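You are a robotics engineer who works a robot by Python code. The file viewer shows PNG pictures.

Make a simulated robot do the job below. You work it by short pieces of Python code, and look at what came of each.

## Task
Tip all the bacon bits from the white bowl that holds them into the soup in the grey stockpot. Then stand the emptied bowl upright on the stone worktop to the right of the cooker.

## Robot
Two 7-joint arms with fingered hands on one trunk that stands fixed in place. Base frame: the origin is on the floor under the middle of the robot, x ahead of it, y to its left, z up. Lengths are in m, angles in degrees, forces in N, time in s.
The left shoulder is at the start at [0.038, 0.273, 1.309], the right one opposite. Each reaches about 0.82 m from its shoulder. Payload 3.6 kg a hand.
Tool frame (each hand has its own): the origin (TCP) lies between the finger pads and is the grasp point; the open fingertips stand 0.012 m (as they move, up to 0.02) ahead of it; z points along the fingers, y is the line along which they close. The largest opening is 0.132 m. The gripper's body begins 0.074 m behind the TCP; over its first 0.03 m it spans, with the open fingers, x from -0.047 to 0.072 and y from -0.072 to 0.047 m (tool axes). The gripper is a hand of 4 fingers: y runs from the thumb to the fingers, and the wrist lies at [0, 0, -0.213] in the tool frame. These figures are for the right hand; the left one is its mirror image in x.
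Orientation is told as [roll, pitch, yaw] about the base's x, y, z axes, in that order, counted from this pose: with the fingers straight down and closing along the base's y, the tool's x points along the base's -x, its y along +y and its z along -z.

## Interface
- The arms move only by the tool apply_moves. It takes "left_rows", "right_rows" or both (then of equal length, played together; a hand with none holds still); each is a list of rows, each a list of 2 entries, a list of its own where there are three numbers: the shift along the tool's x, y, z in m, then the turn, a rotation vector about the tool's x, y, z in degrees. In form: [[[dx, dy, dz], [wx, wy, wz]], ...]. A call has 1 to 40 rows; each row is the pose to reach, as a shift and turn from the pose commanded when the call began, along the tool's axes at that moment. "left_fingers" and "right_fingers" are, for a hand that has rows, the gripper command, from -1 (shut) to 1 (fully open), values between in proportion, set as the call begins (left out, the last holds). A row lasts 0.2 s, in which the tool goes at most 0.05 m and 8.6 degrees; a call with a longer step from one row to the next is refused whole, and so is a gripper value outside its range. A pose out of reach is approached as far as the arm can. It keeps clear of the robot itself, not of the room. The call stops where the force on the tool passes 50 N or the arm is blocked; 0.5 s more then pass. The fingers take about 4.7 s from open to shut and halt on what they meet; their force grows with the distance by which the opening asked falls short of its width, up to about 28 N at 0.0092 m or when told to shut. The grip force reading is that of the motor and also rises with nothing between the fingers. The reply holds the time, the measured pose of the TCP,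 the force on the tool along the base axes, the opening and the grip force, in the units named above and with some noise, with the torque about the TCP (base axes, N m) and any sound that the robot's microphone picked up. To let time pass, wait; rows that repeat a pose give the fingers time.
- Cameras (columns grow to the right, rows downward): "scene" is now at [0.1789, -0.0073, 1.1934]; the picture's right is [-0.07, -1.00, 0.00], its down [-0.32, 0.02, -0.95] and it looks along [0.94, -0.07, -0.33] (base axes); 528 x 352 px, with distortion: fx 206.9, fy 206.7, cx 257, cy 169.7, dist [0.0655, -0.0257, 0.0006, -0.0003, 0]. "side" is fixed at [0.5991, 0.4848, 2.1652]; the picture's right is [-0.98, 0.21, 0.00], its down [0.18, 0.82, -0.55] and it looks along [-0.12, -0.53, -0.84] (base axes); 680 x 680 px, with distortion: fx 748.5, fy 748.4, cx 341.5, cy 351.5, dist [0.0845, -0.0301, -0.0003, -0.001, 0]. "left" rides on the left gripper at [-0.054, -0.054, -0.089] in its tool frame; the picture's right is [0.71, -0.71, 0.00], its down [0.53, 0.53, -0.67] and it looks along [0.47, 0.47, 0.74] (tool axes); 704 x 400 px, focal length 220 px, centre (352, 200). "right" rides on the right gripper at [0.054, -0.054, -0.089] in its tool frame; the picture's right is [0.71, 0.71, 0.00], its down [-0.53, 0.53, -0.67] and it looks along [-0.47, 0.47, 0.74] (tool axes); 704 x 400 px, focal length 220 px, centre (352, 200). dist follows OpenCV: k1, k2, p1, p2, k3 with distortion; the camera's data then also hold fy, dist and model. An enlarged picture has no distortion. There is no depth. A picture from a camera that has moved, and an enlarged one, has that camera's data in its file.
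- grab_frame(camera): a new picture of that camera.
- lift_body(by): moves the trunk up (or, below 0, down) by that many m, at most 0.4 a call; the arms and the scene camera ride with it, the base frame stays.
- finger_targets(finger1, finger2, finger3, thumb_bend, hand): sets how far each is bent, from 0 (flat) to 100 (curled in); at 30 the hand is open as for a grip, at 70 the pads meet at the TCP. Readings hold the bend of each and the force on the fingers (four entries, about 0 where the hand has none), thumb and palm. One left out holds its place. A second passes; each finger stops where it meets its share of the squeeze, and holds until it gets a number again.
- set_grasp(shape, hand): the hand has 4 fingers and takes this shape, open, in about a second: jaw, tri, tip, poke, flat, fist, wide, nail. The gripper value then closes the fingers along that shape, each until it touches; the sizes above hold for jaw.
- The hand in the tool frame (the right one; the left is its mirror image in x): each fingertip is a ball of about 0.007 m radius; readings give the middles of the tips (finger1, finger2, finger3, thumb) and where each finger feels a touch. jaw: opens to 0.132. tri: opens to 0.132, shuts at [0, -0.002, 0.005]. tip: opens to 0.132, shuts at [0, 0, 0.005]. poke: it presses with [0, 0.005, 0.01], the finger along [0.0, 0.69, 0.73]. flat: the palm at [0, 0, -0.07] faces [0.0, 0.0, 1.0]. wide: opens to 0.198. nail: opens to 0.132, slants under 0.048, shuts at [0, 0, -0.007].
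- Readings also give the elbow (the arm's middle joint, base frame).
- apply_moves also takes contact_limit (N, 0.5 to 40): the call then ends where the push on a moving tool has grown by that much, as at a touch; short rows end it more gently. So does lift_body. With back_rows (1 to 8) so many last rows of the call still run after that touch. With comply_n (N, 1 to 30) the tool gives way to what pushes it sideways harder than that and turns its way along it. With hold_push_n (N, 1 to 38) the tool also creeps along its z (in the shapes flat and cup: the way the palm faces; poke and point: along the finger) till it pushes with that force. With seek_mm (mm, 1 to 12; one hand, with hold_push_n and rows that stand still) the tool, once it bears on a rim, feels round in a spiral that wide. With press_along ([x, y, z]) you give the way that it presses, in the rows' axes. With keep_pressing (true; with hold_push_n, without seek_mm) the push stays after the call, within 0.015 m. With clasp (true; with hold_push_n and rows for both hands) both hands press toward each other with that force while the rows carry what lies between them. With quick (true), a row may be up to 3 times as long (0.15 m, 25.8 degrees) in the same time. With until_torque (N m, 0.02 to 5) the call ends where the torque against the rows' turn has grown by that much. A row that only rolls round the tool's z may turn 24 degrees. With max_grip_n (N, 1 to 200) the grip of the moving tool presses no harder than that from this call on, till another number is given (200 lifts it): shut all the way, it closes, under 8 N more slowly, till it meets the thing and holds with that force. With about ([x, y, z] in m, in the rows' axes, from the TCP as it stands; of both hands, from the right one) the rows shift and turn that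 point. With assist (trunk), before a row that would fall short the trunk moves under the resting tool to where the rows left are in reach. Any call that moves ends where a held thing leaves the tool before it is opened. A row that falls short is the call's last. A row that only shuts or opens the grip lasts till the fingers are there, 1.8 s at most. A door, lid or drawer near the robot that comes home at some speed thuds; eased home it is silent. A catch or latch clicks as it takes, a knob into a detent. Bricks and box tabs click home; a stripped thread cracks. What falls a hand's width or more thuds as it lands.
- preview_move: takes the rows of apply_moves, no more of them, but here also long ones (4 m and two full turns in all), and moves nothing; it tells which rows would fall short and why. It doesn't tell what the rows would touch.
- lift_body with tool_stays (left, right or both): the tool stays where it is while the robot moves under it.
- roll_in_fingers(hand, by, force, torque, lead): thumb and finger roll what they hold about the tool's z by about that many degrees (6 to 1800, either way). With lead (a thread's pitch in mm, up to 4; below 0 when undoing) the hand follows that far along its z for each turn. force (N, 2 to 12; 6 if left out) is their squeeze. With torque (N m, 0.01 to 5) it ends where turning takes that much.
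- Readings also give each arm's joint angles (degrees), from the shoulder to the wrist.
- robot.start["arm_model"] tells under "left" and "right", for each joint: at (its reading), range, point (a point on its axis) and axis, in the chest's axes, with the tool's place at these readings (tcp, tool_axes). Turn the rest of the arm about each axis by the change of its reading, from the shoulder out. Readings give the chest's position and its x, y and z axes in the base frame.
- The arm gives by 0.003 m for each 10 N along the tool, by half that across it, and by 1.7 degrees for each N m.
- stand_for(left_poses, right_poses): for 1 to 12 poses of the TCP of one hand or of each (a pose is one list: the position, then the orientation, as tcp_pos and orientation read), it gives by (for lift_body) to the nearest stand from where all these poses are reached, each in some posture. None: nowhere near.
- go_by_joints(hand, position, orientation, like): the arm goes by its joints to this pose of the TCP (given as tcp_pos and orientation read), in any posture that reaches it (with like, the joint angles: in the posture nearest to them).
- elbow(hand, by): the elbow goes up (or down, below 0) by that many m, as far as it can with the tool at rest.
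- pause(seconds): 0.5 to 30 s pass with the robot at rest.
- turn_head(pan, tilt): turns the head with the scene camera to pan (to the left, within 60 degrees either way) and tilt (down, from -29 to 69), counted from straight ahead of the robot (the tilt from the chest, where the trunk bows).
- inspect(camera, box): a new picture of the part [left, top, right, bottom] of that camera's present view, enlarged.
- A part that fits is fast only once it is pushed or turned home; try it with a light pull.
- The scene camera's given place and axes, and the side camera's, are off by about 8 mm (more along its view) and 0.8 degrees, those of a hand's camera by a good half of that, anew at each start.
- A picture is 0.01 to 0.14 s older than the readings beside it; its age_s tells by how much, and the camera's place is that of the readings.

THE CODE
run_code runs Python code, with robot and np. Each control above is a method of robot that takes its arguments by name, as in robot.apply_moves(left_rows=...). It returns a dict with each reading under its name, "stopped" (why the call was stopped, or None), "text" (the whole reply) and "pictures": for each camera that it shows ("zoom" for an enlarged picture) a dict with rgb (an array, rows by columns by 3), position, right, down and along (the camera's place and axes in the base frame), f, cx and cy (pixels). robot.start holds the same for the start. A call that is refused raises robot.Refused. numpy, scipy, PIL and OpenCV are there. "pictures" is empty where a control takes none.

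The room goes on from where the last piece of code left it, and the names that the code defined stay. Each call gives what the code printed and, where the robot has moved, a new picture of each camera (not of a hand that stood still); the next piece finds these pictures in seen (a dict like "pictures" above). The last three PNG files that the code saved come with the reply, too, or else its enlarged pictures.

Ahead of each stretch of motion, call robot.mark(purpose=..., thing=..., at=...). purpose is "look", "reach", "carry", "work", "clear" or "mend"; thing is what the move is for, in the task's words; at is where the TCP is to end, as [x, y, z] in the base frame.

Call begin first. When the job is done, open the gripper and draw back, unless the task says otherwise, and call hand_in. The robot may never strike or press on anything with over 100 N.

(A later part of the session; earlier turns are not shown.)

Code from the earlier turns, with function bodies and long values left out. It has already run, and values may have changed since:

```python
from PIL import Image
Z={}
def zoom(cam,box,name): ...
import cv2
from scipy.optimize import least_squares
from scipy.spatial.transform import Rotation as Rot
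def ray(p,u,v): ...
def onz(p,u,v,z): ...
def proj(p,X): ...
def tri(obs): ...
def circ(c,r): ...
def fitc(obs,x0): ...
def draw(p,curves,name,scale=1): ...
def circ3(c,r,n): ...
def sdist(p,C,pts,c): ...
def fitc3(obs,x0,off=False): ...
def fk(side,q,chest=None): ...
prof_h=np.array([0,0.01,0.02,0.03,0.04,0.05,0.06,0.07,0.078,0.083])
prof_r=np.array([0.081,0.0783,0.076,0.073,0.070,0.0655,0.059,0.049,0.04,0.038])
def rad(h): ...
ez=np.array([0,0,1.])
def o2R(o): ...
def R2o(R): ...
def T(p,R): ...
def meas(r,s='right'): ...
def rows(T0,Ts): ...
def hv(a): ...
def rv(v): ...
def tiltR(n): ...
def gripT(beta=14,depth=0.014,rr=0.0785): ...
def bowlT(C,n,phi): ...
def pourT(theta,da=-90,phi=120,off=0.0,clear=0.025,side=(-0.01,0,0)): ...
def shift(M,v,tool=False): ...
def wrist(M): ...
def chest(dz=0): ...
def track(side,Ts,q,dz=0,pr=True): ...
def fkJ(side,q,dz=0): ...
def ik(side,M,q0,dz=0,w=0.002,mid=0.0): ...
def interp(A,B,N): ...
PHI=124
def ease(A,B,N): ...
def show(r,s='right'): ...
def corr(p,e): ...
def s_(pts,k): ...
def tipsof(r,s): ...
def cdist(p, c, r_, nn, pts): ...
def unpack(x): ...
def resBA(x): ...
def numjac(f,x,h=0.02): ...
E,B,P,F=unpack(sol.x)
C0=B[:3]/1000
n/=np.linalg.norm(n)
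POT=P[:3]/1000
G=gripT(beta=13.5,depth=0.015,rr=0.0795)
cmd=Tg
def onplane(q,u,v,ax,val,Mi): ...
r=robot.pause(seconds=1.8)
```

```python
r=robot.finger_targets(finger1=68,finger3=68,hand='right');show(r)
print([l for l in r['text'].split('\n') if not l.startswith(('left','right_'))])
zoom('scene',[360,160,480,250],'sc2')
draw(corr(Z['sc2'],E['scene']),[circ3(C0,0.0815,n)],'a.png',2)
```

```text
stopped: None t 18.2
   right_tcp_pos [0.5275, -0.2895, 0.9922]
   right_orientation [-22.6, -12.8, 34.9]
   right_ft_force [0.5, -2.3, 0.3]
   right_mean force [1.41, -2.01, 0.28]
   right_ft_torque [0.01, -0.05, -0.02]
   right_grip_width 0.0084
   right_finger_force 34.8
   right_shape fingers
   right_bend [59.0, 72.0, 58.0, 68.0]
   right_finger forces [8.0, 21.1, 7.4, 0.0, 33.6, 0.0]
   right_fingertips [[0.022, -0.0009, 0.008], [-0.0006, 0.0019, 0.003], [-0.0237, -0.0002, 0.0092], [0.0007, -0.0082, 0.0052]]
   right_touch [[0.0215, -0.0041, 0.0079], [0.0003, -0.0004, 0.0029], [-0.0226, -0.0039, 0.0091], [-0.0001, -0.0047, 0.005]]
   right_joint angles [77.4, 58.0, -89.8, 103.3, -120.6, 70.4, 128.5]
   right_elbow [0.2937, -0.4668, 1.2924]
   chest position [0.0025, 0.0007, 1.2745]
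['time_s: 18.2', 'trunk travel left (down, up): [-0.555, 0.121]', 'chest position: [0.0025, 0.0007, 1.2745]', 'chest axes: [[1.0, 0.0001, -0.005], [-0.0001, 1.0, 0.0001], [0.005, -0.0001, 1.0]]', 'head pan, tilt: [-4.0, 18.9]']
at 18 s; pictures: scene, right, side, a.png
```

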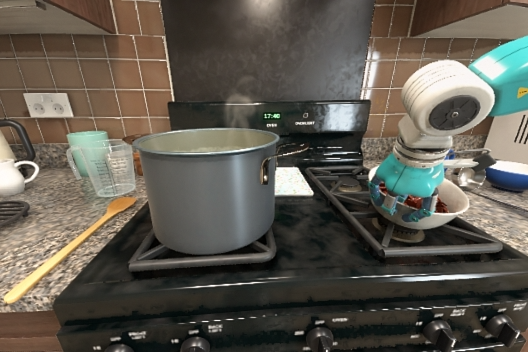

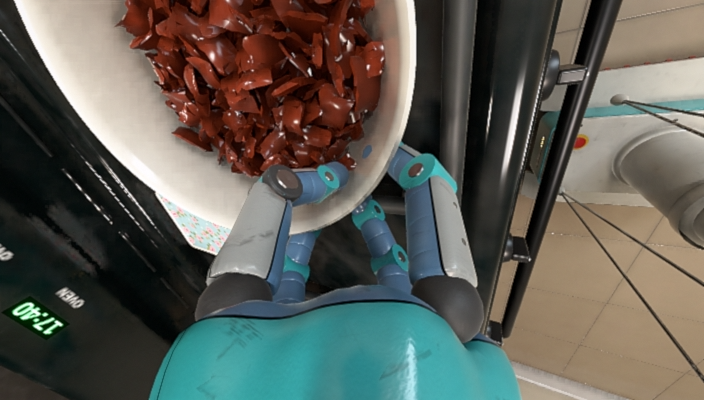

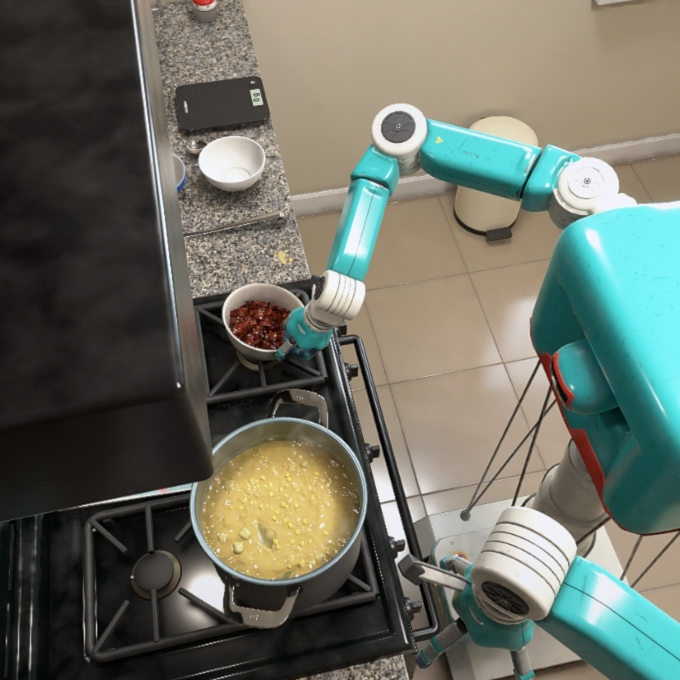

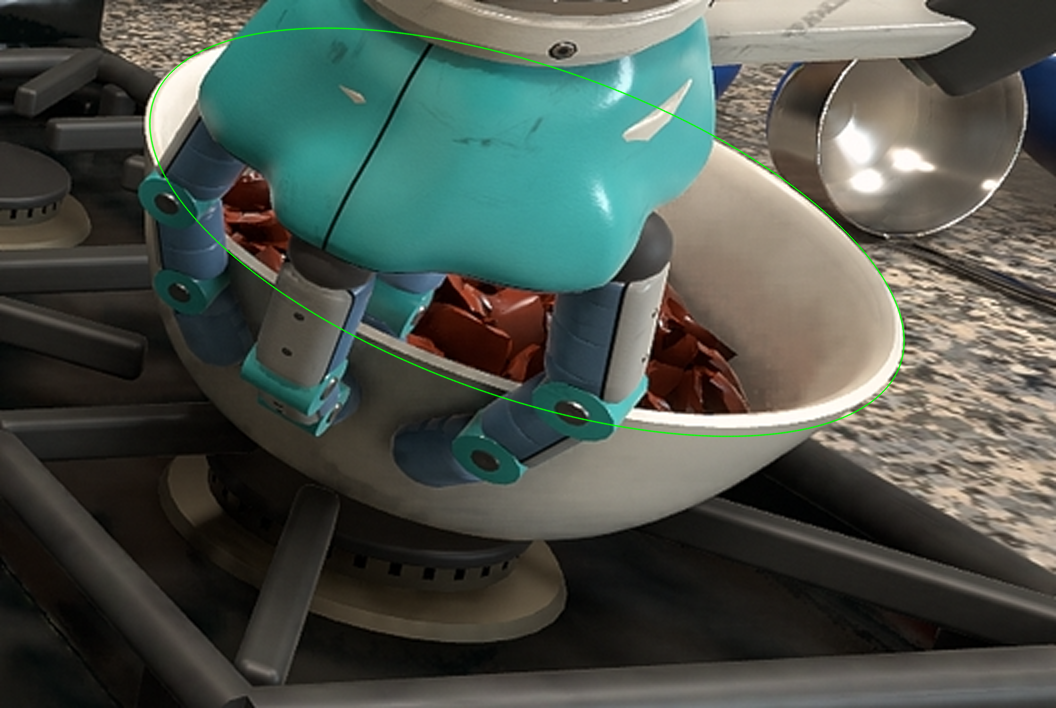

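```python
Tl=bowlT(C0,(n+ez)/np.linalg.norm(n+ez),PHI)@G
Tl=shift(Tl,[-0.003,0,0.03])
robot.mark(purpose='carry',thing='white bowl with the bacon bits',at=Tl[:3,3].tolist())
r=robot.apply_moves(right_rows=rows(cmd,ease(cmd,Tl,7)));show(r);cmd=Tl
print([l for l in r['text'].split('\n') if not l.startswith(('left','right_'))])
Bx=meas(r)@np.linalg.inv(G)
zoom('scene',[340,120,500,260],'sc2');zoom('side',[200,240,370,410],'sd2');zoom('right',[0,0,460,260],'r2')
draw(corr(Z['sc2'],E['scene']),[circ3(Bx[:3,3],0.0815,Bx[:3,2])],'a.png',2)
draw(corr(Z['r2'],E['right']),[circ3(Bx[:3,3],0.0815,Bx[:3,2])],'b.png',1.5)
draw(corr(Z['sd2'],E['side']),[circ3(Bx[:3,3],0.0815,Bx[:3,2])],'c.png',1)
```

```text
stopped: None t 19.9
   right_tcp_pos [0.5216, -0.2885, 1.0278]
   right_orientation [-17.5, -6.4, 34.3]
   right_ft_force [-0.1, 0.0, -3.0]
   right_ft_torque [0.13, 0.14, -0.01]
   right_grip_width 0.0075
   right_finger_force 32.7
   right_shape fingers
   right_bend [62.0, 74.0, 59.0, 69.0]
   right_finger forces [8.5, 16.2, 9.6, 0.0, 31.7, 0.1]
   right_fingertips [[0.0189, 0.0005, 0.0074], [-0.0003, -0.0017, 0.0011], [-0.0231, -0.0003, 0.0093], [0.0, -0.0106, 0.0058]]
   right_touch [[0.0188, -0.0039, 0.0139], [0.0021, -0.0035, 0.0048], [-0.0234, -0.0041, 0.0154], [-0.0002, -0.008, 0.005]]
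   right_joint angles [81.4, 58.6, -87.0, 100.1, -107.0, 75.7, 119.0]
   right_elbow [0.2935, -0.4637, 1.3133]
   right joints allow a turn about the tool's z of [50.0, -290.0]
   chest position [0.0028, 0.0005, 1.2745]
['time_s: 19.9', "right joints allow a turn about the tool's z of: [50.0, -290.0]", 'trunk travel left (down, up): [-0.555, 0.121]', 'chest position: [0.0028, 0.0005, 1.2745]', 'chest axes: [[1.0, 0.0001, -0.0052], [-0.0001, 1.0, 0.0003], [0.0052, -0.0003, 1.0]]', 'head pan, tilt: [-4.0, 18.9]']
at 20 s; pictures: scene, right, side, a.png, b.png, c.png
```

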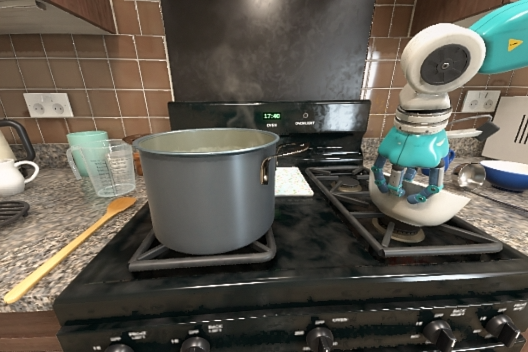

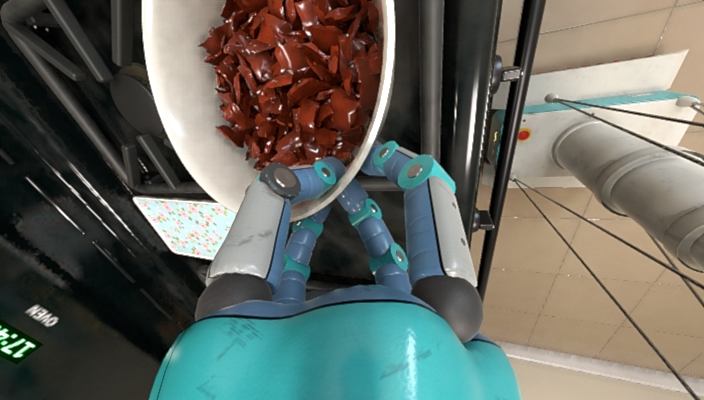

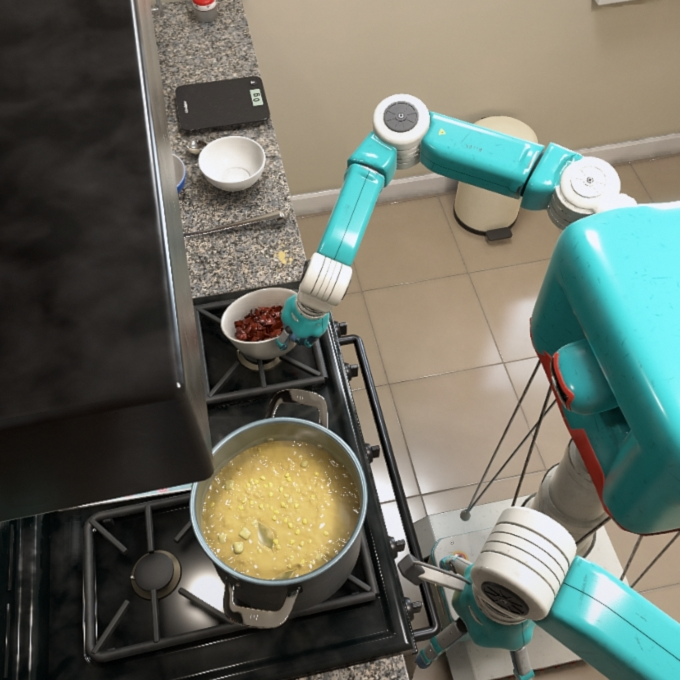

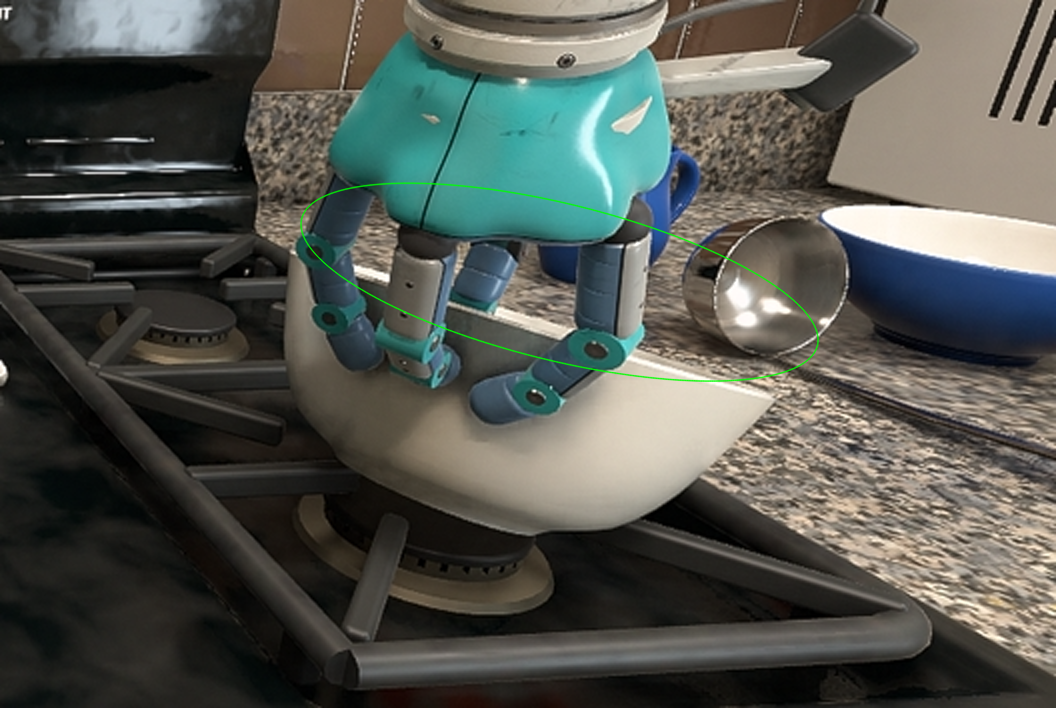

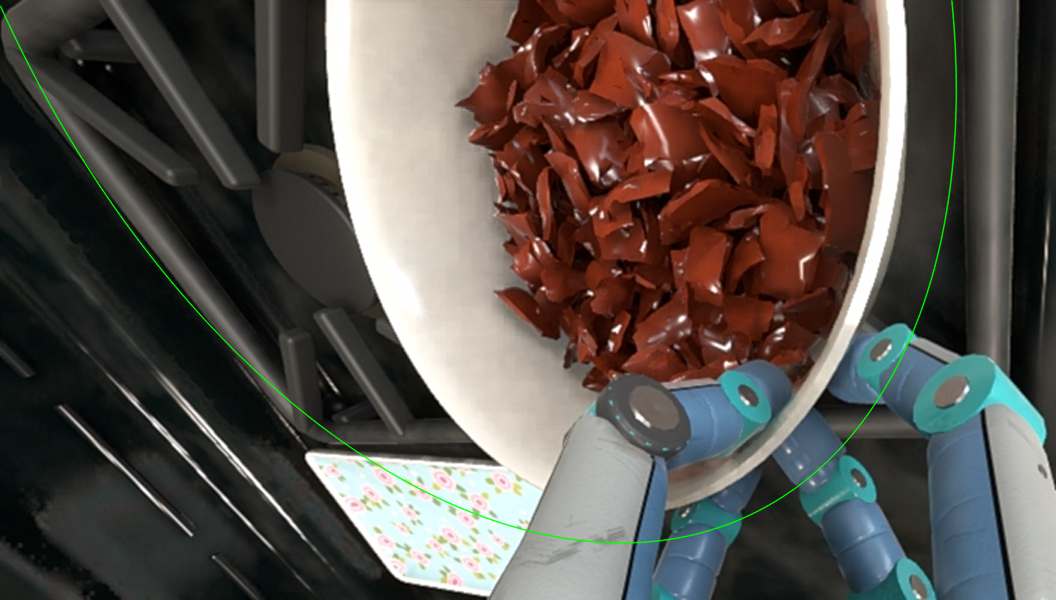

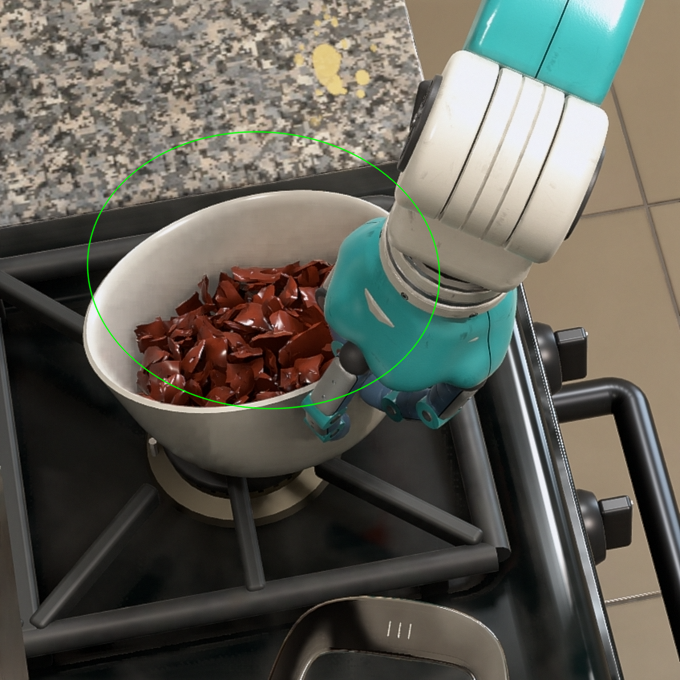

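```python
def fitbowl(obs,c0,n0,R_=0.0815):
    A=tiltR(np.array(n0,float)/np.linalg.norm(n0))
    def nn(x): v=A@np.array([x[3]/100,x[4]/100,1]);return v/np.linalg.norm(v)
    def f(x): return np.concatenate([cdist(corr(p,E[k]),x[:3]/1000,R_,nn(x),pts)*w for k,p,pts,w in obs])
    s=least_squares(f,np.r_[np.array(c0)*1000,0,0],jac=lambda x:numjac(f,x),max_nfev=40)
    return s.x[:3]/1000,nn(s.x),s.fun.round(1)
def report(r,c,nn):
    M=meas(r);Mi=np.linalg.inv(M);nt=Mi[:3,:3]@nn
    print('C',c,'n',nn,'tilt',np.degrees(np.arccos(nn[2])).round(1),'in tool: C',Mi[:3,:3]@c+Mi[:3,3],'n',nt,'sag',(np.degrees(np.arctan2(-nt[1],-nt[2]))-13.5).round(1))
    for nm,t in zip(('f1','f2','f3','th'),tipsof(r,'right')):
        h=-(t-c)@nn;print('  ',nm,'depth',h.round(4),'r',np.linalg.norm(t-c+h*nn).round(4),'wall r',rad(h).round(4))
r3=r
obs=[('right',Z['r2'],s_([(326,5),(329,100),(343,200),(372,295),(420,385),(470,440),(500,465),(700,500),(760,462),(830,380),(875,290),(898,180),(905,80),(903,5)],1.5),1),
('side',Z['sd2'],[(83,330),(100,277),(150,230),(220,200),(290,190),(350,197),(385,210),(100,375),(140,403),(200,413),(270,406)],0.5)]
c,nn,res=fitbowl(obs,[0.56,-0.35,1.03],[0.1,-0.3,1]);print(res);report(r3,c,nn)
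zoom('scene',[360,180,460,260],'sc3')
draw(corr(Z['sc3'],E['scene']),[circ3(c,0.0815,nn),circ3(c-0.078*nn,0.04,nn)],'a.png',2)
Image.fromarray(cv2.resize((255*(Z['sc3']['rgb']/255.)**0.55).astype(np.uint8),None,fx=2,fy=2,interpolation=cv2.INTER_CUBIC)).save('b.png')
for h,r_ in zip(prof_h,prof_r):
    X=circ3(c-h*nn,r_,nn);print(h,X[X[:,2].argmin()])
```

```text
[-1.1 -0.9  0.1  0.8  0.9 -0.2 -0.5  0.1 -0.1  0.2  0.7  0.  -0.2 -0.1  0.5  1.3  1.5  0.9  0.3 -0.1  0.2  0.   0.2 -0.1  0.2]
C [ 0.5694 -0.354   1.0206] n [ 0.113  -0.2852  0.9518] tilt 17.9 in tool: C [-0.0017 -0.0751  0.0315] n [-0.0392 -0.5721 -0.8192] sag 21.4
   f1 depth 0.0243 r 0.0783 wall r 0.0747
   f2 depth 0.0172 r 0.0776 wall r 0.0767
   f3 depth 0.0238 r 0.0773 wall r 0.0749
   th depth 0.0159 r 0.0676 wall r 0.0769
0.0 [ 0.5975 -0.4258  0.9958]
0.01 [ 0.5955 -0.4206  0.9871]
0.02 [ 0.5935 -0.4157  0.9783]
0.03 [ 0.5914 -0.4102  0.9697]
0.04 [ 0.5892 -0.4047  0.9611]
0.05 [ 0.5865 -0.3978  0.9529]
0.06 [ 0.5831 -0.3892  0.9454]
0.07 [ 0.5785 -0.3775  0.939 ]
0.078 [ 0.5745 -0.3672  0.9341]
0.083 [ 0.5732 -0.364   0.93  ]
at 20 s; pictures: a.png, b.png
```

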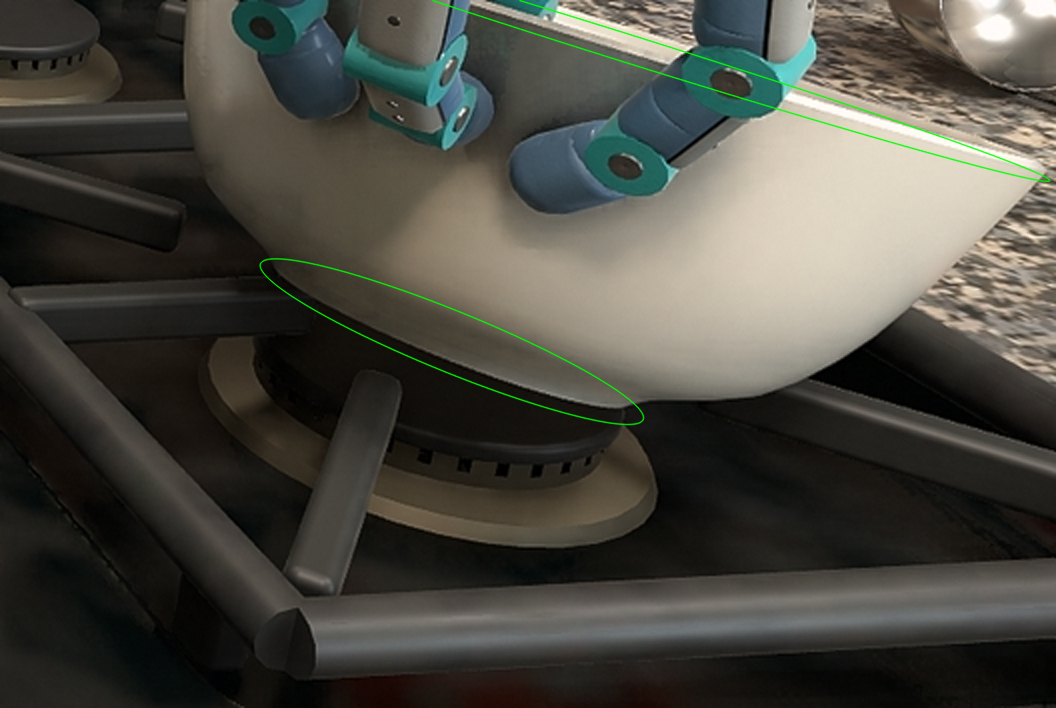

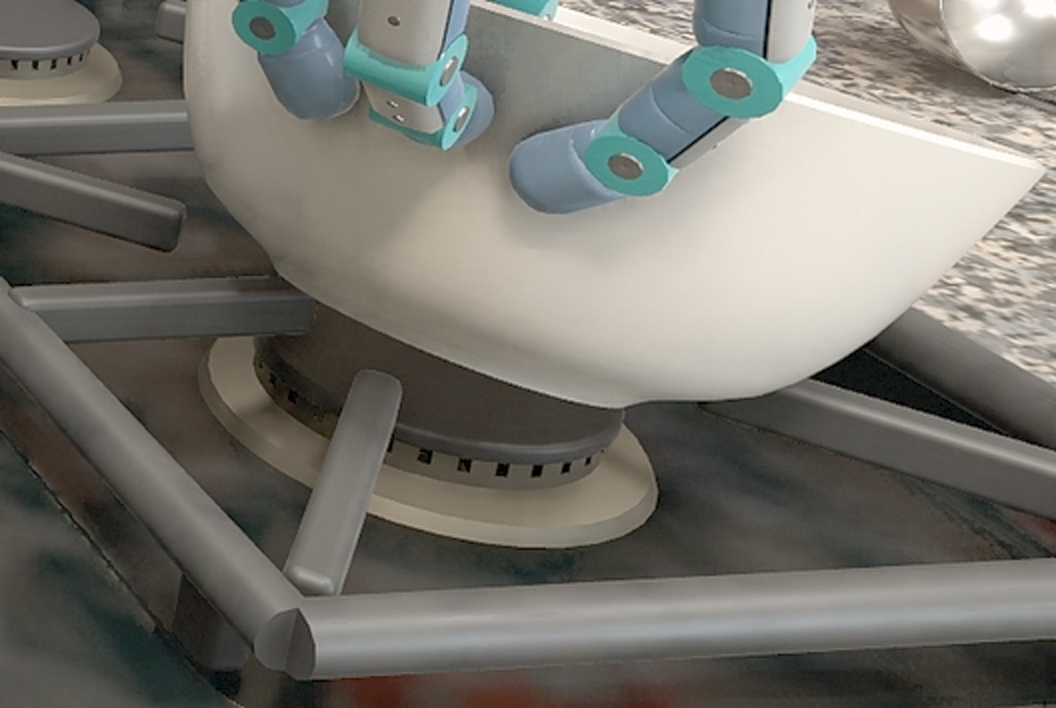

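```python
prof_h=np.array([0,0.01,0.02,0.03,0.04,0.05,0.06,0.068,0.073,0.0755]);prof_r=np.array([0.0815,0.0787,0.0763,0.0735,0.070,0.0655,0.058,0.048,0.039,0.038])
def turn(M,Rw,pt):
    return T(pt+Rw@(M[:3,3]-pt),Rw@M[:3,:3])
pv=tipsof(r3,'right').mean(0)
T2=turn(cmd,tiltR(nn).T,pv);T2=turn(T2,rv(T2[:3,0]*6),pv);T2=shift(T2,[0,0,0.02])
print(T2[:3,3],R2o(T2[:3,:3]),wrist(T2))
robot.mark(purpose='carry',thing='white bowl with the bacon bits',at=T2[:3,3].tolist())
r=robot.apply_moves(right_rows=rows(cmd,ease(cmd,T2,8)));show(r);cmd=T2
Hb=np.linalg.inv(meas(r3))@T(c,tiltR(nn))
Bx=meas(r)@Hb
zoom('scene',[340,100,500,260],'sc2');zoom('side',[190,220,370,400],'sd2');zoom('right',[0,0,460,260],'r2')
def over(Bx):
    cs=[circ3(Bx[:3,3],0.0815,Bx[:3,2])]
    draw(corr(Z['sc2'],E['scene']),cs,'a.png',2);draw(corr(Z['r2'],E['right']),cs,'b.png',1.5);draw(corr(Z['sd2'],E['side']),cs,'c.png',1)
over(Bx)
```

```text
[ 0.5211 -0.2868  1.0453] [-41.3953  -2.1462  35.5365] [ 0.4343 -0.1757  1.205 ]
stopped: None t 22.4
   right_tcp_pos [0.522, -0.2862, 1.0461]
   right_orientation [-41.2, -2.3, 35.7]
   right_ft_force [-0.6, -0.2, -4.3]
   right_ft_torque [0.3, 0.2, 0.01]
   right_grip_width 0.0071
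   right_finger_force 35.3
   right_shape fingers
   right_bend [62.0, 75.0, 59.0, 69.0]
   right_finger forces [8.8, 18.3, 10.2, 0.0, 33.1, 0.1]
   right_fingertips [[0.0182, -0.0005, 0.0067], [-0.0004, -0.0027, 0.0004], [-0.0226, 0.0005, 0.0088], [-0.0003, -0.0122, 0.0076]]
   right_touch [[0.0186, -0.0046, 0.0137], [0.0036, -0.004, 0.0061], [-0.022, -0.0041, 0.0171], [0.0005, -0.0091, 0.0061]]
   right_joint angles [86.5, 49.7, -94.9, 104.5, -123.0, 92.6, 132.4]
   right_elbow [0.318, -0.4193, 1.3148]
   right joints allow a turn about the tool's z of [60.0, -320.0]
   chest position [0.0024, -0.0009, 1.2749]
at 24 s; pictures: scene, right, side, a.png, b.png, c.png
```

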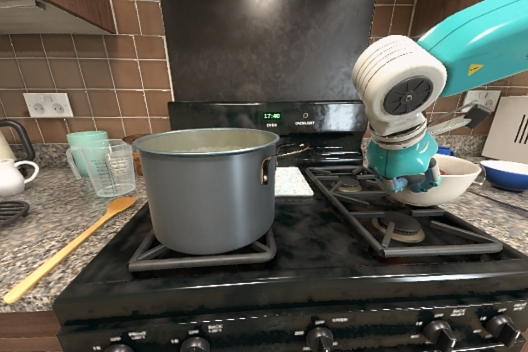

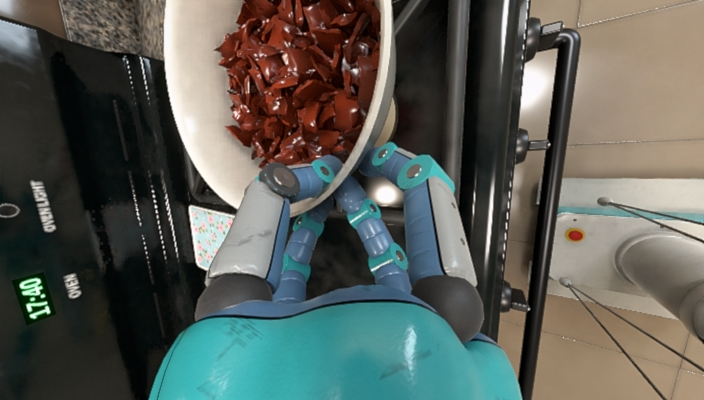

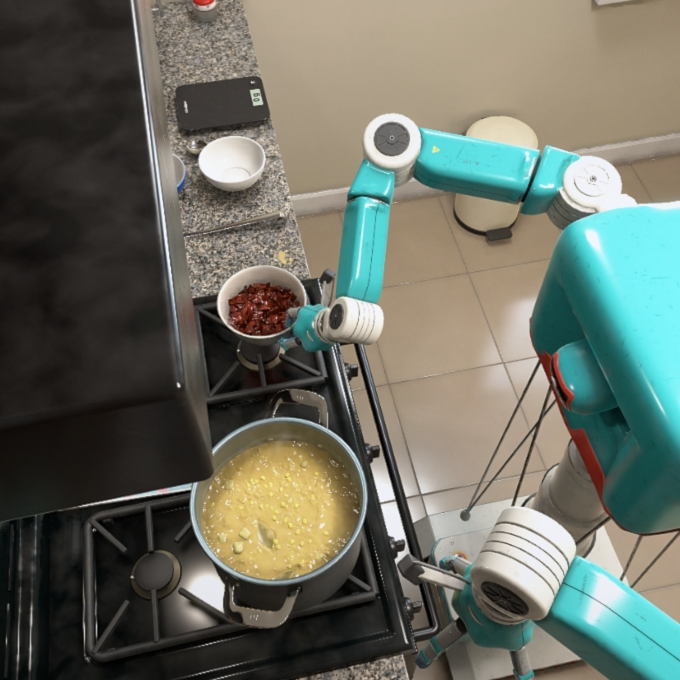

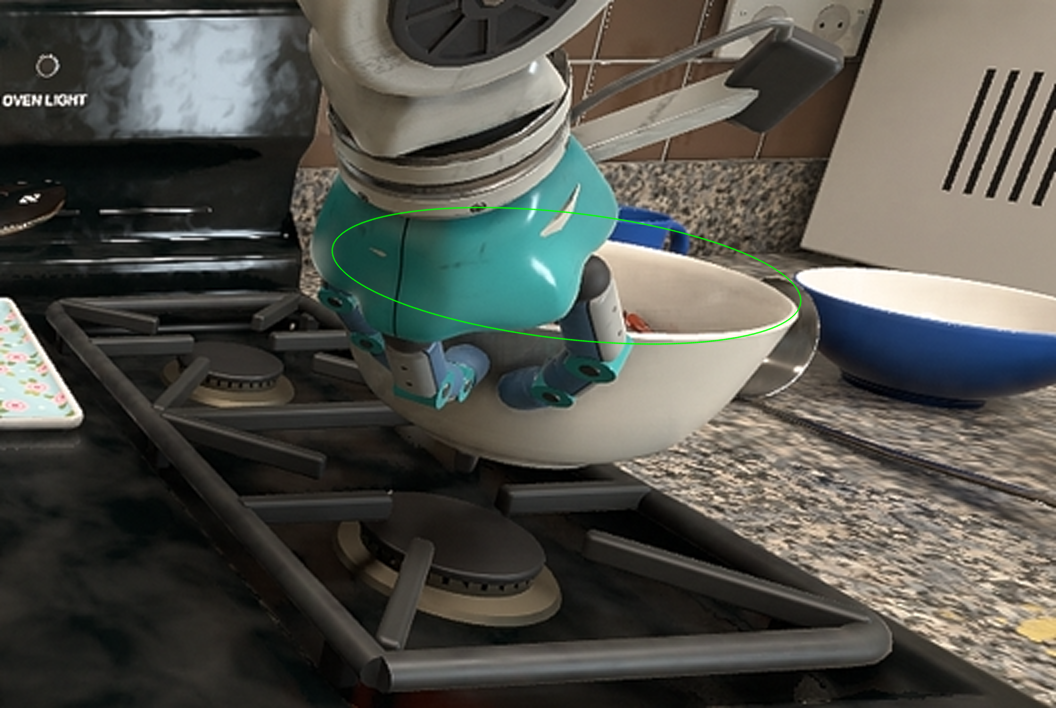

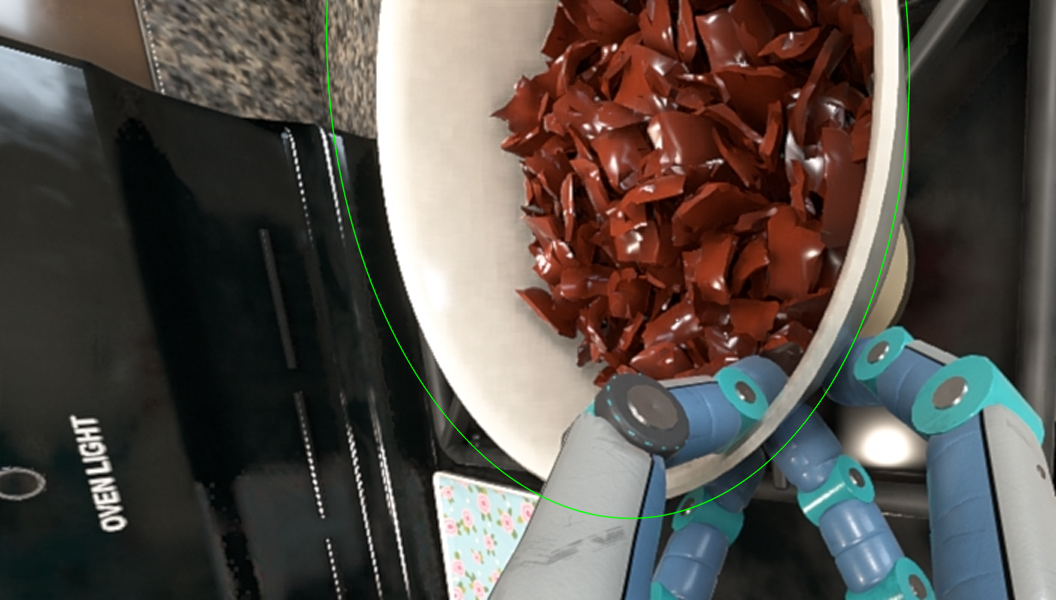

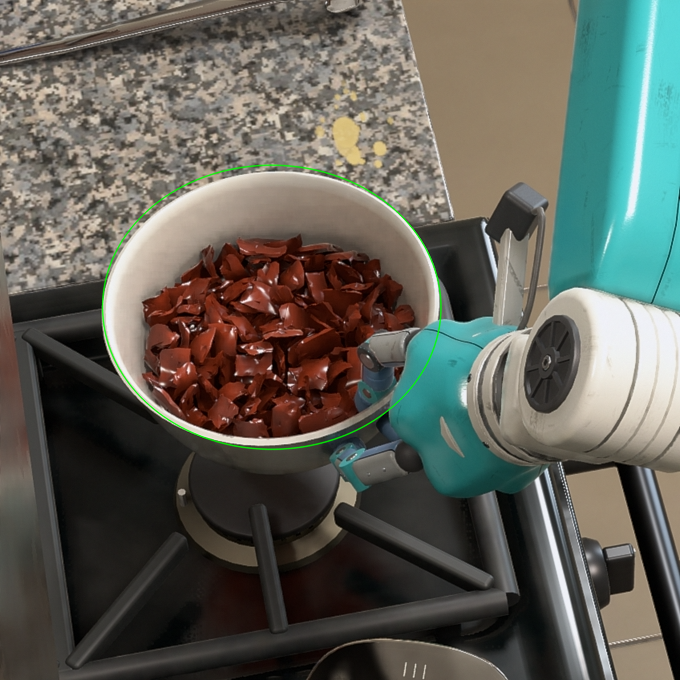

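```python
r4=r
obs=[('right',Z['r2'],s_([(380,5),(377,100),(382,200),(400,295),(433,375),(480,437),(530,475),(700,487),(752,452),(822,340),(868,250),(893,150),(898,60),(895,5)],1.5),1),
('side',Z['sd2'],[(105,310),(130,238),(190,190),(280,171),(360,190),(415,235),(438,295),(125,375),(180,426),(260,446),(320,438)],0.4),
('scene',Z['sc2'],s_([(612,241),(700,255),(770,281),(799,308),(770,331),(700,340),(635,339)],2),0.5)]
c,nn,res=fitbowl(obs,Bx[:3,3],Bx[:3,2]);print(res);report(r4,c,nn)
A=r4['pictures']['right']['rgb'];g=robot.grab_frame(camera='right');Bim=g['pictures']['right']['rgb'];print(g['text'])
def edges(im):
    gr=cv2.GaussianBlur(im.astype(np.float32).mean(2),(0,0),0.8);out=[]
    for v in (80,120,160,190):
        row=gr[v,140:240];d=np.diff(row);i=d.argmax();w=np.clip(d[i-2:i+3],0,None);out.append(140+(np.arange(i-2,i+3)*w).sum()/w.sum())
    return np.round(out,2)
print(edges(A),edges(Bim))
```

```text
[-0.4 -1.  -0.2  1.   1.2  0.  -1.3  0.1  0.4 -1.5  0.1  0.4 -0.1 -0.5 -0.9 -0.2  0.1  0.1 -0.1 -0.1  0.3 -1.   0.   0.6  0.8 -0.1  1.   0.6 -0.2
 -0.1  0.4  0.6]
C [ 0.5691 -0.352   1.0677] n [-0.0057  0.0143  0.9999] tilt 0.9 in tool: C [-0.0007 -0.0751  0.037 ] n [-0.0439 -0.6467 -0.7614] sag 26.8
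   f1 depth 0.026 r 0.0786 wall r 0.0746
   f2 depth 0.019 r 0.0789 wall r 0.0765
   f3 depth 0.0265 r 0.0793 wall r 0.0745
   th depth 0.0183 r 0.067 wall r 0.0767
Traceback (most recent call last):
  File "code27", line 7, in <module>
    A=r4['pictures']['right']['rgb'];g=robot.grab_frame(camera='right');Bim=g['pictures']['right']['rgb'];print(g['text'])
      ~~~~~~~~~~~~~~^^^^^^^^^
KeyError: 'right'
at 24 s; pictures: none, as the robot has not moved
```

```python
def edges(im):
    gr=cv2.GaussianBlur(im.astype(np.float32).mean(2),(0,0),0.8);out=[]
    for v in (110,160,220,280):
        row=gr[v,240:360];d=np.diff(row);i=d.argmax();w=np.clip(d[i-2:i+3],0,None);out.append(240+(np.arange(i-2,i+3)*w).sum()/w.sum())
    return np.round(out,2)
e1=edges(Z['r2']['rgb']);zoom('right',[0,0,460,260],'r2b');print(e1,edges(Z['r2b']['rgb']))
bowl_pts=np.concatenate([circ([0,0,-h],r_)[::10] for h,r_ in zip(prof_h,prof_r)])
def bowlframe(r,c,nn):
    e=tipsof(r,'right')[[1,3]].mean(0)-c;e-=nn*(e@nn);e/=np.linalg.norm(e)
    return T(c,np.stack([np.cross(e,nn),e,nn],1))
Bnow=bowlframe(r4,c,nn);G=np.linalg.inv(Bnow)@meas(r4);print(np.degrees(np.arctan2(Bnow[1,1],Bnow[0,1])))
PV=np.array([0,-0.007,0.007])
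def Gsag(ds):
    # hand pose in the bowl frame if the sag changes by ds
    Rr=rv([ds,0,0]);return G@T(PV-Rr@PV,Rr)
q_now=np.array(r4['right_joint angles'])
for phi,da in ((130,-85),(140,-70),(150,-55),(160,-60)):
    print('phi',phi,'da',da)
    Ts=[bowlT([0.56,-0.34,1.2],ez,(phi+124)/2)@G,bowlT([0.58,-0.2,1.23],ez,phi)@G]
    for t,off,ds in ((15,0.15,0),(30,0.075,0),(45,0.04,-2),(60,0.015,-8),(80,0,-15),(100,-0.01,-25),(120,-0.015,-35)):
        Ts.append(pourT(t,da,phi,off)@Gsag(ds))
    track('right',Ts,q_now)
```

```text
[252.58 260.74 280.51 316.23] [252.56 260.73 280.49 316.22]
125.31197475032663
phi 130 da -85
[ 0.511 -0.275  1.18 ] [ 111.   55. -103.  108. -104.   89.  127.] 0.0 0.0 elbow [ 0.29 -0.41  1.44]
[ 0.528 -0.138  1.21 ] [ 121.   32. -106.   90.  -90.   87.  127.] 0.0 0.0 elbow [ 0.31 -0.28  1.47]
[0.542 0.045 1.223] [121.   6. -99.  51. -79.  85. 119.] 0.0 0.0 elbow [ 0.3  -0.14  1.43]
[0.537 0.11  1.243] [121.   2. -92.  41. -75.  80. 120.] 0.0 0.0 elbow [ 0.29 -0.12  1.42]
[0.535 0.125 1.259] [119.  11. -87.  53. -73.  68. 126.] 0.0 0.0 elbow [ 0.31 -0.17  1.43]
[0.536 0.122 1.272] [112.  24. -83.  67. -68.  52. 127.] 0.0 0.0 elbow [ 0.33 -0.25  1.42]
[0.539 0.09  1.285] [ 97.  36. -75.  80. -58.  34. 115.] 0.0 0.0 elbow [ 0.34 -0.34  1.37]
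[0.543 0.048 1.29 ] [ 69.  33. -47.  80. -45.  35.  86.] 0.0 0.0 elbow [ 0.33 -0.37  1.22]
[0.547 0.003 1.276] [ 52.  19. -27.  69. -28.  53.  58.] 0.0 0.0 elbow [ 0.3  -0.33  1.12]
phi 140 da -70
[ 0.505 -0.28   1.18 ] [ 109.   58. -102.  113. -107.   88.  124.] 0.0 0.0 elbow [ 0.28 -0.43  1.43]
[ 0.518 -0.148  1.21 ] [ 119.   39. -103.  100.  -97.   85.  123.] 0.0 0.0 elbow [ 0.3  -0.32  1.47]
[0.55  0.039 1.224] [119.  11. -96.  57. -83.  82. 111.] 0.0 0.0 elbow [ 0.31 -0.17  1.43]
[0.528 0.099 1.244] [120.   8. -90.  51. -75.  78. 112.] 0.0 0.0 elbow [ 0.3  -0.16  1.43]
[0.523 0.114 1.262] [117.  15. -84.  55. -68.  71. 113.] 0.0 0.0 elbow [ 0.31 -0.19  1.43]
[0.524 0.11  1.275] [108.  23. -77.  60. -59.  63. 108.] 0.0 0.0 elbow [ 0.33 -0.25  1.4 ]
[0.536 0.079 1.288] [ 93.  30. -64.  63. -46.  57.  94.] 0.0 0.0 elbow [ 0.35 -0.31  1.34]
[0.551 0.038 1.294] [ 77.  27. -48.  55. -30.  64.  75.] 0.0 0.0 elbow [ 0.35 -0.32  1.25]
[ 0.567 -0.006  1.28 ] [ 70.  15. -39.  32. -12.  83.  59.] 0.0 0.0 elbow [ 0.34 -0.28  1.2 ]
phi 150 da -55
[ 0.5   -0.285  1.18 ] [ 108.   62. -100.  117. -110.   87.  121.] 0.0 0.0 elbow [ 0.27 -0.44  1.43]
[ 0.509 -0.16   1.21 ] [ 116.   46. -100.  109. -103.   83.  117.] 0.0 0.0 elbow [ 0.3  -0.36  1.46]
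[0.558 0.035 1.225] [117.  14. -92.  60. -86.  80. 102.] 0.0 0.0 elbow [ 0.32 -0.19  1.43]
[0.521 0.088 1.246] [118.  13. -88.  56. -74.  78. 102.] 0.0 0.0 elbow [ 0.31 -0.18  1.43]
[0.513 0.1   1.264] [115.  16. -83.  53. -63.  75.  98.] 0.0 0.0 elbow [ 0.32 -0.2   1.43]
[0.515 0.096 1.278] [109.  19. -77.  48. -49.  75.  89.] 0.0 0.0 elbow [ 0.33 -0.23  1.4 ]
[0.535 0.068 1.292] [100.  18. -69.  32. -31.  83.  75.] 0.0 0.0 elbow [ 0.35 -0.24  1.35]
[0.561 0.031 1.297] [ 92.  13. -71.  12.  -4.  96.  66.] 0.011 3.4 elbow [ 0.35 -0.22  1.3 ]
[ 0.589 -0.008  1.283] [ 82.  12. -73.  11.  23. 100.  65.] 0.029 8.5 elbow [ 0.35 -0.23  1.24]
phi 160 da -60
[ 0.496 -0.29   1.18 ] [ 106.   65.  -98.  120. -112.   85.  117.] 0.0 0.0 elbow [ 0.26 -0.46  1.42]
[ 0.504 -0.173  1.21 ] [ 113.   53.  -96.  116. -108.   79.  109.] 0.0 0.0 elbow [ 0.29 -0.4   1.45]
[0.547 0.019 1.222] [114.  24. -89.  77. -93.  74. 103.] 0.0 0.0 elbow [ 0.32 -0.25  1.43]
[0.514 0.076 1.24 ] [114.  22. -84.  74. -84.  70. 106.] 0.0 0.0 elbow [ 0.32 -0.24  1.43]
[0.506 0.09  1.256] [110.  26. -78.  74. -75.  64. 103.] 0.0 0.0 elbow [ 0.33 -0.26  1.42]
[0.507 0.088 1.268] [101.  29. -70.  70. -63.  61.  93.] 0.0 0.0 elbow [ 0.34 -0.29  1.38]
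[0.522 0.062 1.28 ] [ 87.  30. -57.  63. -46.  64.  77.] 0.0 0.0 elbow [ 0.35 -0.32  1.31]
[0.543 0.027 1.286] [ 79.  23. -48.  43. -26.  78.  60.] 0.0 0.0 elbow [ 0.35 -0.3   1.26]
[ 0.566 -0.011  1.273] [ 78.  10. -54.  12.   4. 100.  49.] 0.009 2.8 elbow [ 0.34 -0.23  1.23]
at 24 s; pictures: 062_zoom.png
```

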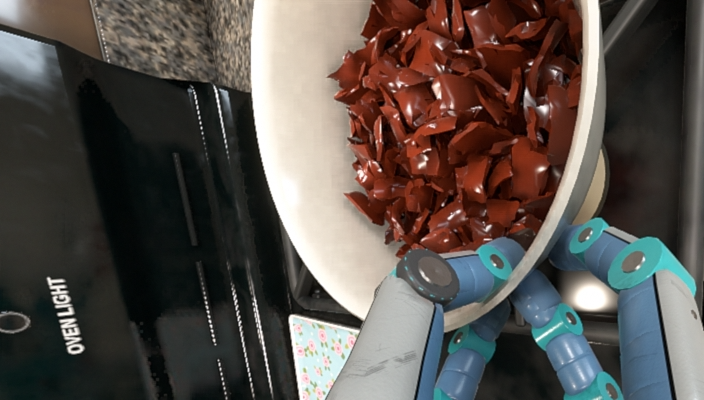

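```python
from scipy.interpolate import PchipInterpolator
def spline(Ts,durs,soft=0.6):
    t=np.r_[0,np.cumsum(durs)];N=int(round(t[-1]))
    Rm=Ts[len(Ts)//2][:3,:3]
    X=np.array([np.r_[M[:3,3],Rot.from_matrix(M[:3,:3]@Rm.T).as_rotvec()] for M in Ts])
    f=PchipInterpolator(t,X)
    w=np.ones(N);w[0]=0.35;w[1]=0.75;w[-1]=0.35;w[-2]=0.75
    u=np.cumsum(w)/w.sum()*t[-1]
    return [T(x[:3],Rot.from_rotvec(x[3:]).as_matrix()@Rm) for x in f(u)]
def steps(T0,Ts):
    Q=[T0]+Ts
    return max(np.linalg.norm(a[:3,3]-b[:3,3]) for a,b in zip(Q,Q[1:])),max(np.degrees(Rot.from_matrix(a[:3,:3].T@b[:3,:3]).magnitude()) for a,b in zip(Q,Q[1:]))
hd=tri([(corr(Z['sd_pot'],E['side']),364,68),(corr(Z['sc_pot'],E['scene']),420,92)]);print(hd)
hpts=np.array([onz(corr(Z['sd_pot'],E['side']),u,v,1.115) for u,v in ((283,105),(300,62),(325,48),(364,48),(400,56),(425,75),(430,120))])
pot_pts=np.concatenate([circ(POT-[0,0,k],0.131)[::6] for k in (-0.003,0.03,0.06,0.09)]+[hpts])
def hand_pts(M):
    P=[(0,0,-0.09,0.05),(0,0,-0.13,0.04),(0,0,-0.17,0.045),(0,0,-0.213,0.06),(0.06,-0.06,-0.1,0.03),(0,0.04,-0.035,0.012),(0.045,0,-0.035,0.012),(-0.045,0,-0.035,0.012)]
    return [(M[:3,:3]@np.array(p[:3])+M[:3,3],p[3]) for p in P]
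from scipy.spatial.distance import cdist as cd
def clearance(Ts,Gs):
    out=[]
    for M in Ts:
        b=min(cd((bowl_pts@(M@np.linalg.inv(g))[:3,:3].T+(M@np.linalg.inv(g))[:3,3]),pot_pts).min() for g in Gs)
        h=min(np.linalg.norm(pot_pts-p,axis=1).min()-r_ for p,r_ in hand_pts(M));out.append((b,h))
    return np.array(out).T.round(3)
PH,DA=124,-86
SIDE=(-0.005,0,0)
W=[cmd,bowlT([0.572,-0.335,1.16],ez,PH)@G,bowlT([0.58,-0.255,1.228],ez,PH)@G,pourT(10,DA,PH,0.24,0.04,SIDE)@G,pourT(25,DA,PH,0.095,0.033,SIDE)@G,pourT(40,DA,PH,0.04,0.025,SIDE)@Gsag(-2)]
Tc=spline(W,[5,4,5,6,6]);print(len(Tc),steps(cmd,Tc));print(clearance(Tc,[Gsag(4),Gsag(-6)]))
rest=[pourT(t,DA,PH,off,0.02,SIDE)@Gsag(ds) for t,off,ds in ((60,0.01,-8),(80,-0.005,-15),(100,-0.01,-25),(120,-0.012,-35),(130,-0.012,-45))]
print(clearance(rest,[Gsag(0),Gsag(-45)]))
print(robot.preview_move(right_rows=rows(cmd,Tc+rest))['text'])
_=track('right',W[1:]+rest,q_now)
```

```text
(array([ 0.5386, -0.1082,  1.1127]), [0.001, 0.001])
26 (np.float64(0.03548864310551196), np.float64(3.0727398745546206))
[[0.147 0.143 0.138 0.134 0.132 0.131 0.119 0.104 0.089 0.074 0.058 0.049 0.044 0.039 0.032 0.034 0.045 0.059 0.072 0.08  0.084 0.078 0.071 0.066
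  0.063 0.061]
 [0.078 0.078 0.08  0.084 0.089 0.096 0.092 0.088 0.087 0.088 0.095 0.095 0.105 0.116 0.126 0.13  0.13  0.131 0.133 0.136 0.138 0.139 0.139 0.14
  0.14  0.14 ]]
[[ 0.046  0.048  0.066  0.07   0.073]
 [ 0.147  0.111  0.06   0.007 -0.015]]
right hand would fall short: row 17, 18, 19, 20, 21, 22, 23, 24, 25, 26, 27 (row 17: the arm would meet the robot's body; short by 0.027 m and 3.0 degrees; another posture of the arm reaches the last pose; with assist the robot looks for a place from which the rows are in reach)
right fingertips at the last pose, as now bent (base frame): [[0.543, -0.014, 1.259], [0.56, -0.023, 1.259], [0.578, -0.024, 1.275], [0.565, -0.011, 1.258]]
[ 0.526 -0.268  1.14 ] [ 105.   49. -104.  103. -106.   89.  131.] 0.0 0.0 elbow [ 0.31 -0.39  1.41]
[ 0.534 -0.188  1.208] [ 119.   37. -107.   91.  -91.   89.  128.] 0.0 0.0 elbow [ 0.31 -0.31  1.46]
[ 0.559 -0.039  1.231] [ 121.   15. -104.   59.  -79.   88.  120.] 0.0 0.0 elbow [ 0.31 -0.19  1.44]
[0.549 0.099 1.246] [120. -11. -92.  13. -77.  90. 108.] 0.002 0.8 elbow [ 0.26 -0.07  1.38]
[0.547 0.137 1.256] [119.  -5. -87.  22. -71.  80. 115.] 0.0 0.1 elbow [ 0.28 -0.1   1.4 ]
[0.547 0.13  1.27 ] [112.  19. -82.  57. -66.  57. 126.] 0.0 0.0 elbow [ 0.33 -0.22  1.41]
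[0.55  0.097 1.283] [ 98.  33. -74.  74. -56.  38. 117.] 0.0 0.0 elbow [ 0.34 -0.32  1.36]
[0.553 0.049 1.289] [ 71.  33. -48.  77. -43.  37.  89.] 0.0 0.0 elbow [ 0.33 -0.36  1.23]
[ 0.557 -0.001  1.275] [ 54.  19. -28.  66. -26.  54.  61.] 0.0 0.0 elbow [ 0.3  -0.33  1.13]
[ 0.56  -0.024  1.26 ] [ 55.  10. -25.  47. -11.  74.  46.] 0.0 0.0 elbow [ 0.3  -0.28  1.12]
at 24 s; pictures: scene, side
```

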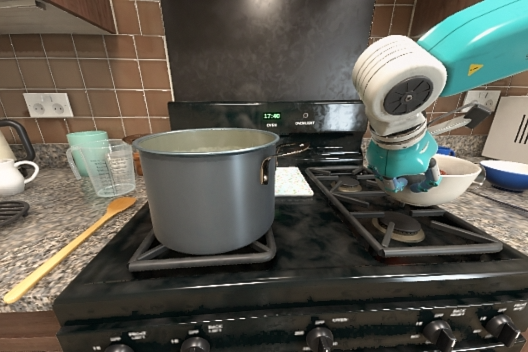

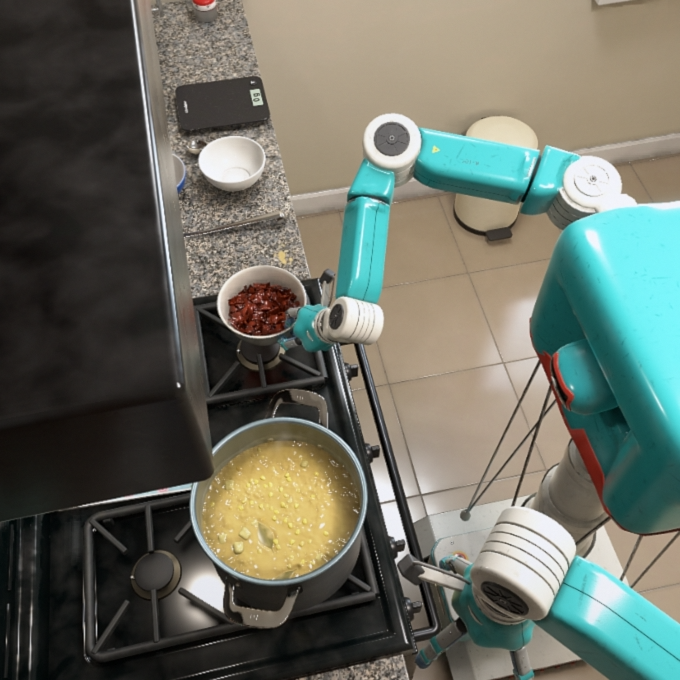

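```python
def plan(PH,DA,SIDE=(-0.008,0,0)):
    W=[cmd,bowlT([0.572,-0.335,1.16],ez,124+(PH-124)*0.2)@G,bowlT([0.58,-0.255,1.228],ez,124+(PH-124)*0.6)@G,pourT(10,DA,PH,0.0,0.04,(-0.0,-0.24,0))@G,pourT(27,DA,PH,0.085,0.033,SIDE)@G,pourT(42,DA,PH,0.04,0.025,SIDE)@Gsag(-2)]
    W[3][0,3]=(W[2][0,3]+W[4][0,3])/2
    rest=[pourT(t,DA,PH,off,cl,SIDE)@Gsag(ds) for t,off,ds,cl in ((60,0.015,-8,0.02),(80,0.0,-15,0.02),(100,-0.0,-25,0.025),(120,0.005,-35,0.035),(130,0.01,-45,0.05))]
    return W,rest
for PH,DA in ((135,-85),(140,-80),(145,-80),(150,-75),(150,-70),(155,-70),(160,-70),(160,-65)):
    W,rest=plan(PH,DA);Tc=spline(W,[5,4,5,6,6])
    print(PH,DA,robot.preview_move(right_rows=rows(cmd,Tc+rest))['text'].split('\n')[0][:200])
    print('   wrists',[wrist(M).round(2).tolist() for M in W[4:]+rest[:1]],'clear',clearance(Tc,[Gsag(4),Gsag(-6)]).min(1),clearance(rest,[Gsag(0),Gsag(-45)])[1])
```

```text
135 -85 every row is in reach
   wrists [[0.44, 0.11, 1.44], [0.44, 0.08, 1.44], [0.46, -0.0, 1.42]] clear [0.032 0.078] [0.132 0.094 0.051 0.012 0.005]
140 -80 every row is in reach
   wrists [[0.43, 0.09, 1.44], [0.44, 0.07, 1.44], [0.47, -0.01, 1.42]] clear [0.032 0.078] [0.132 0.094 0.051 0.012 0.006]
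145 -80 every row is in reach
   wrists [[0.42, 0.08, 1.43], [0.43, 0.05, 1.43], [0.46, -0.02, 1.41]] clear [0.032 0.078] [0.124 0.086 0.044 0.006 0.005]
150 -75 every row is in reach
   wrists [[0.42, 0.06, 1.43], [0.43, 0.04, 1.43], [0.46, -0.03, 1.41]] clear [0.032 0.078] [0.124 0.086 0.044 0.007 0.005]
150 -70 right hand would fall short: row 31 (row 31: the arm is stretched; short by 0.009 m and 6.0 degrees; the last pose is in reach with the trunk moved by -0.05 m; with assist the robot looks for a place 
   wrists [[0.43, 0.06, 1.44], [0.44, 0.04, 1.44], [0.48, -0.03, 1.42]] clear [0.032 0.078] [0.132 0.094 0.051 0.011 0.006]
155 -70 right hand would fall short: row 31 (row 31: the arm is stretched; short by 0.007 m and 5.0 degrees; the last pose is in reach with the trunk moved by -0.05 m; with assist the robot looks for a place 
   wrists [[0.42, 0.05, 1.43], [0.43, 0.03, 1.43], [0.47, -0.04, 1.41]] clear [0.032 0.078] [0.124 0.086 0.044 0.006 0.005]
160 -70 right hand would fall short: row 31 (row 31: the arm is stretched; short by 0.005 m and 3.0 degrees; the last pose is in reach with the trunk moved by -0.05 m; with assist the robot looks for a place 
   wrists [[0.41, 0.03, 1.42], [0.43, 0.01, 1.42], [0.46, -0.05, 1.4]] clear [0.032 0.078] [0.116 0.078 0.037 0.002 0.005]
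160 -65 right hand would fall short: row 31 (row 31: the arm is stretched; short by 0.024 m and 16.0 degrees; the last pose is in reach with the trunk moved by -0.15 m; with assist the robot looks for a place
   wrists [[0.42, 0.03, 1.43], [0.44, 0.01, 1.43], [0.48, -0.05, 1.41]] clear [0.032 0.078] [0.124 0.086 0.044 0.007 0.006]
at 24 s; pictures: scene, side
```

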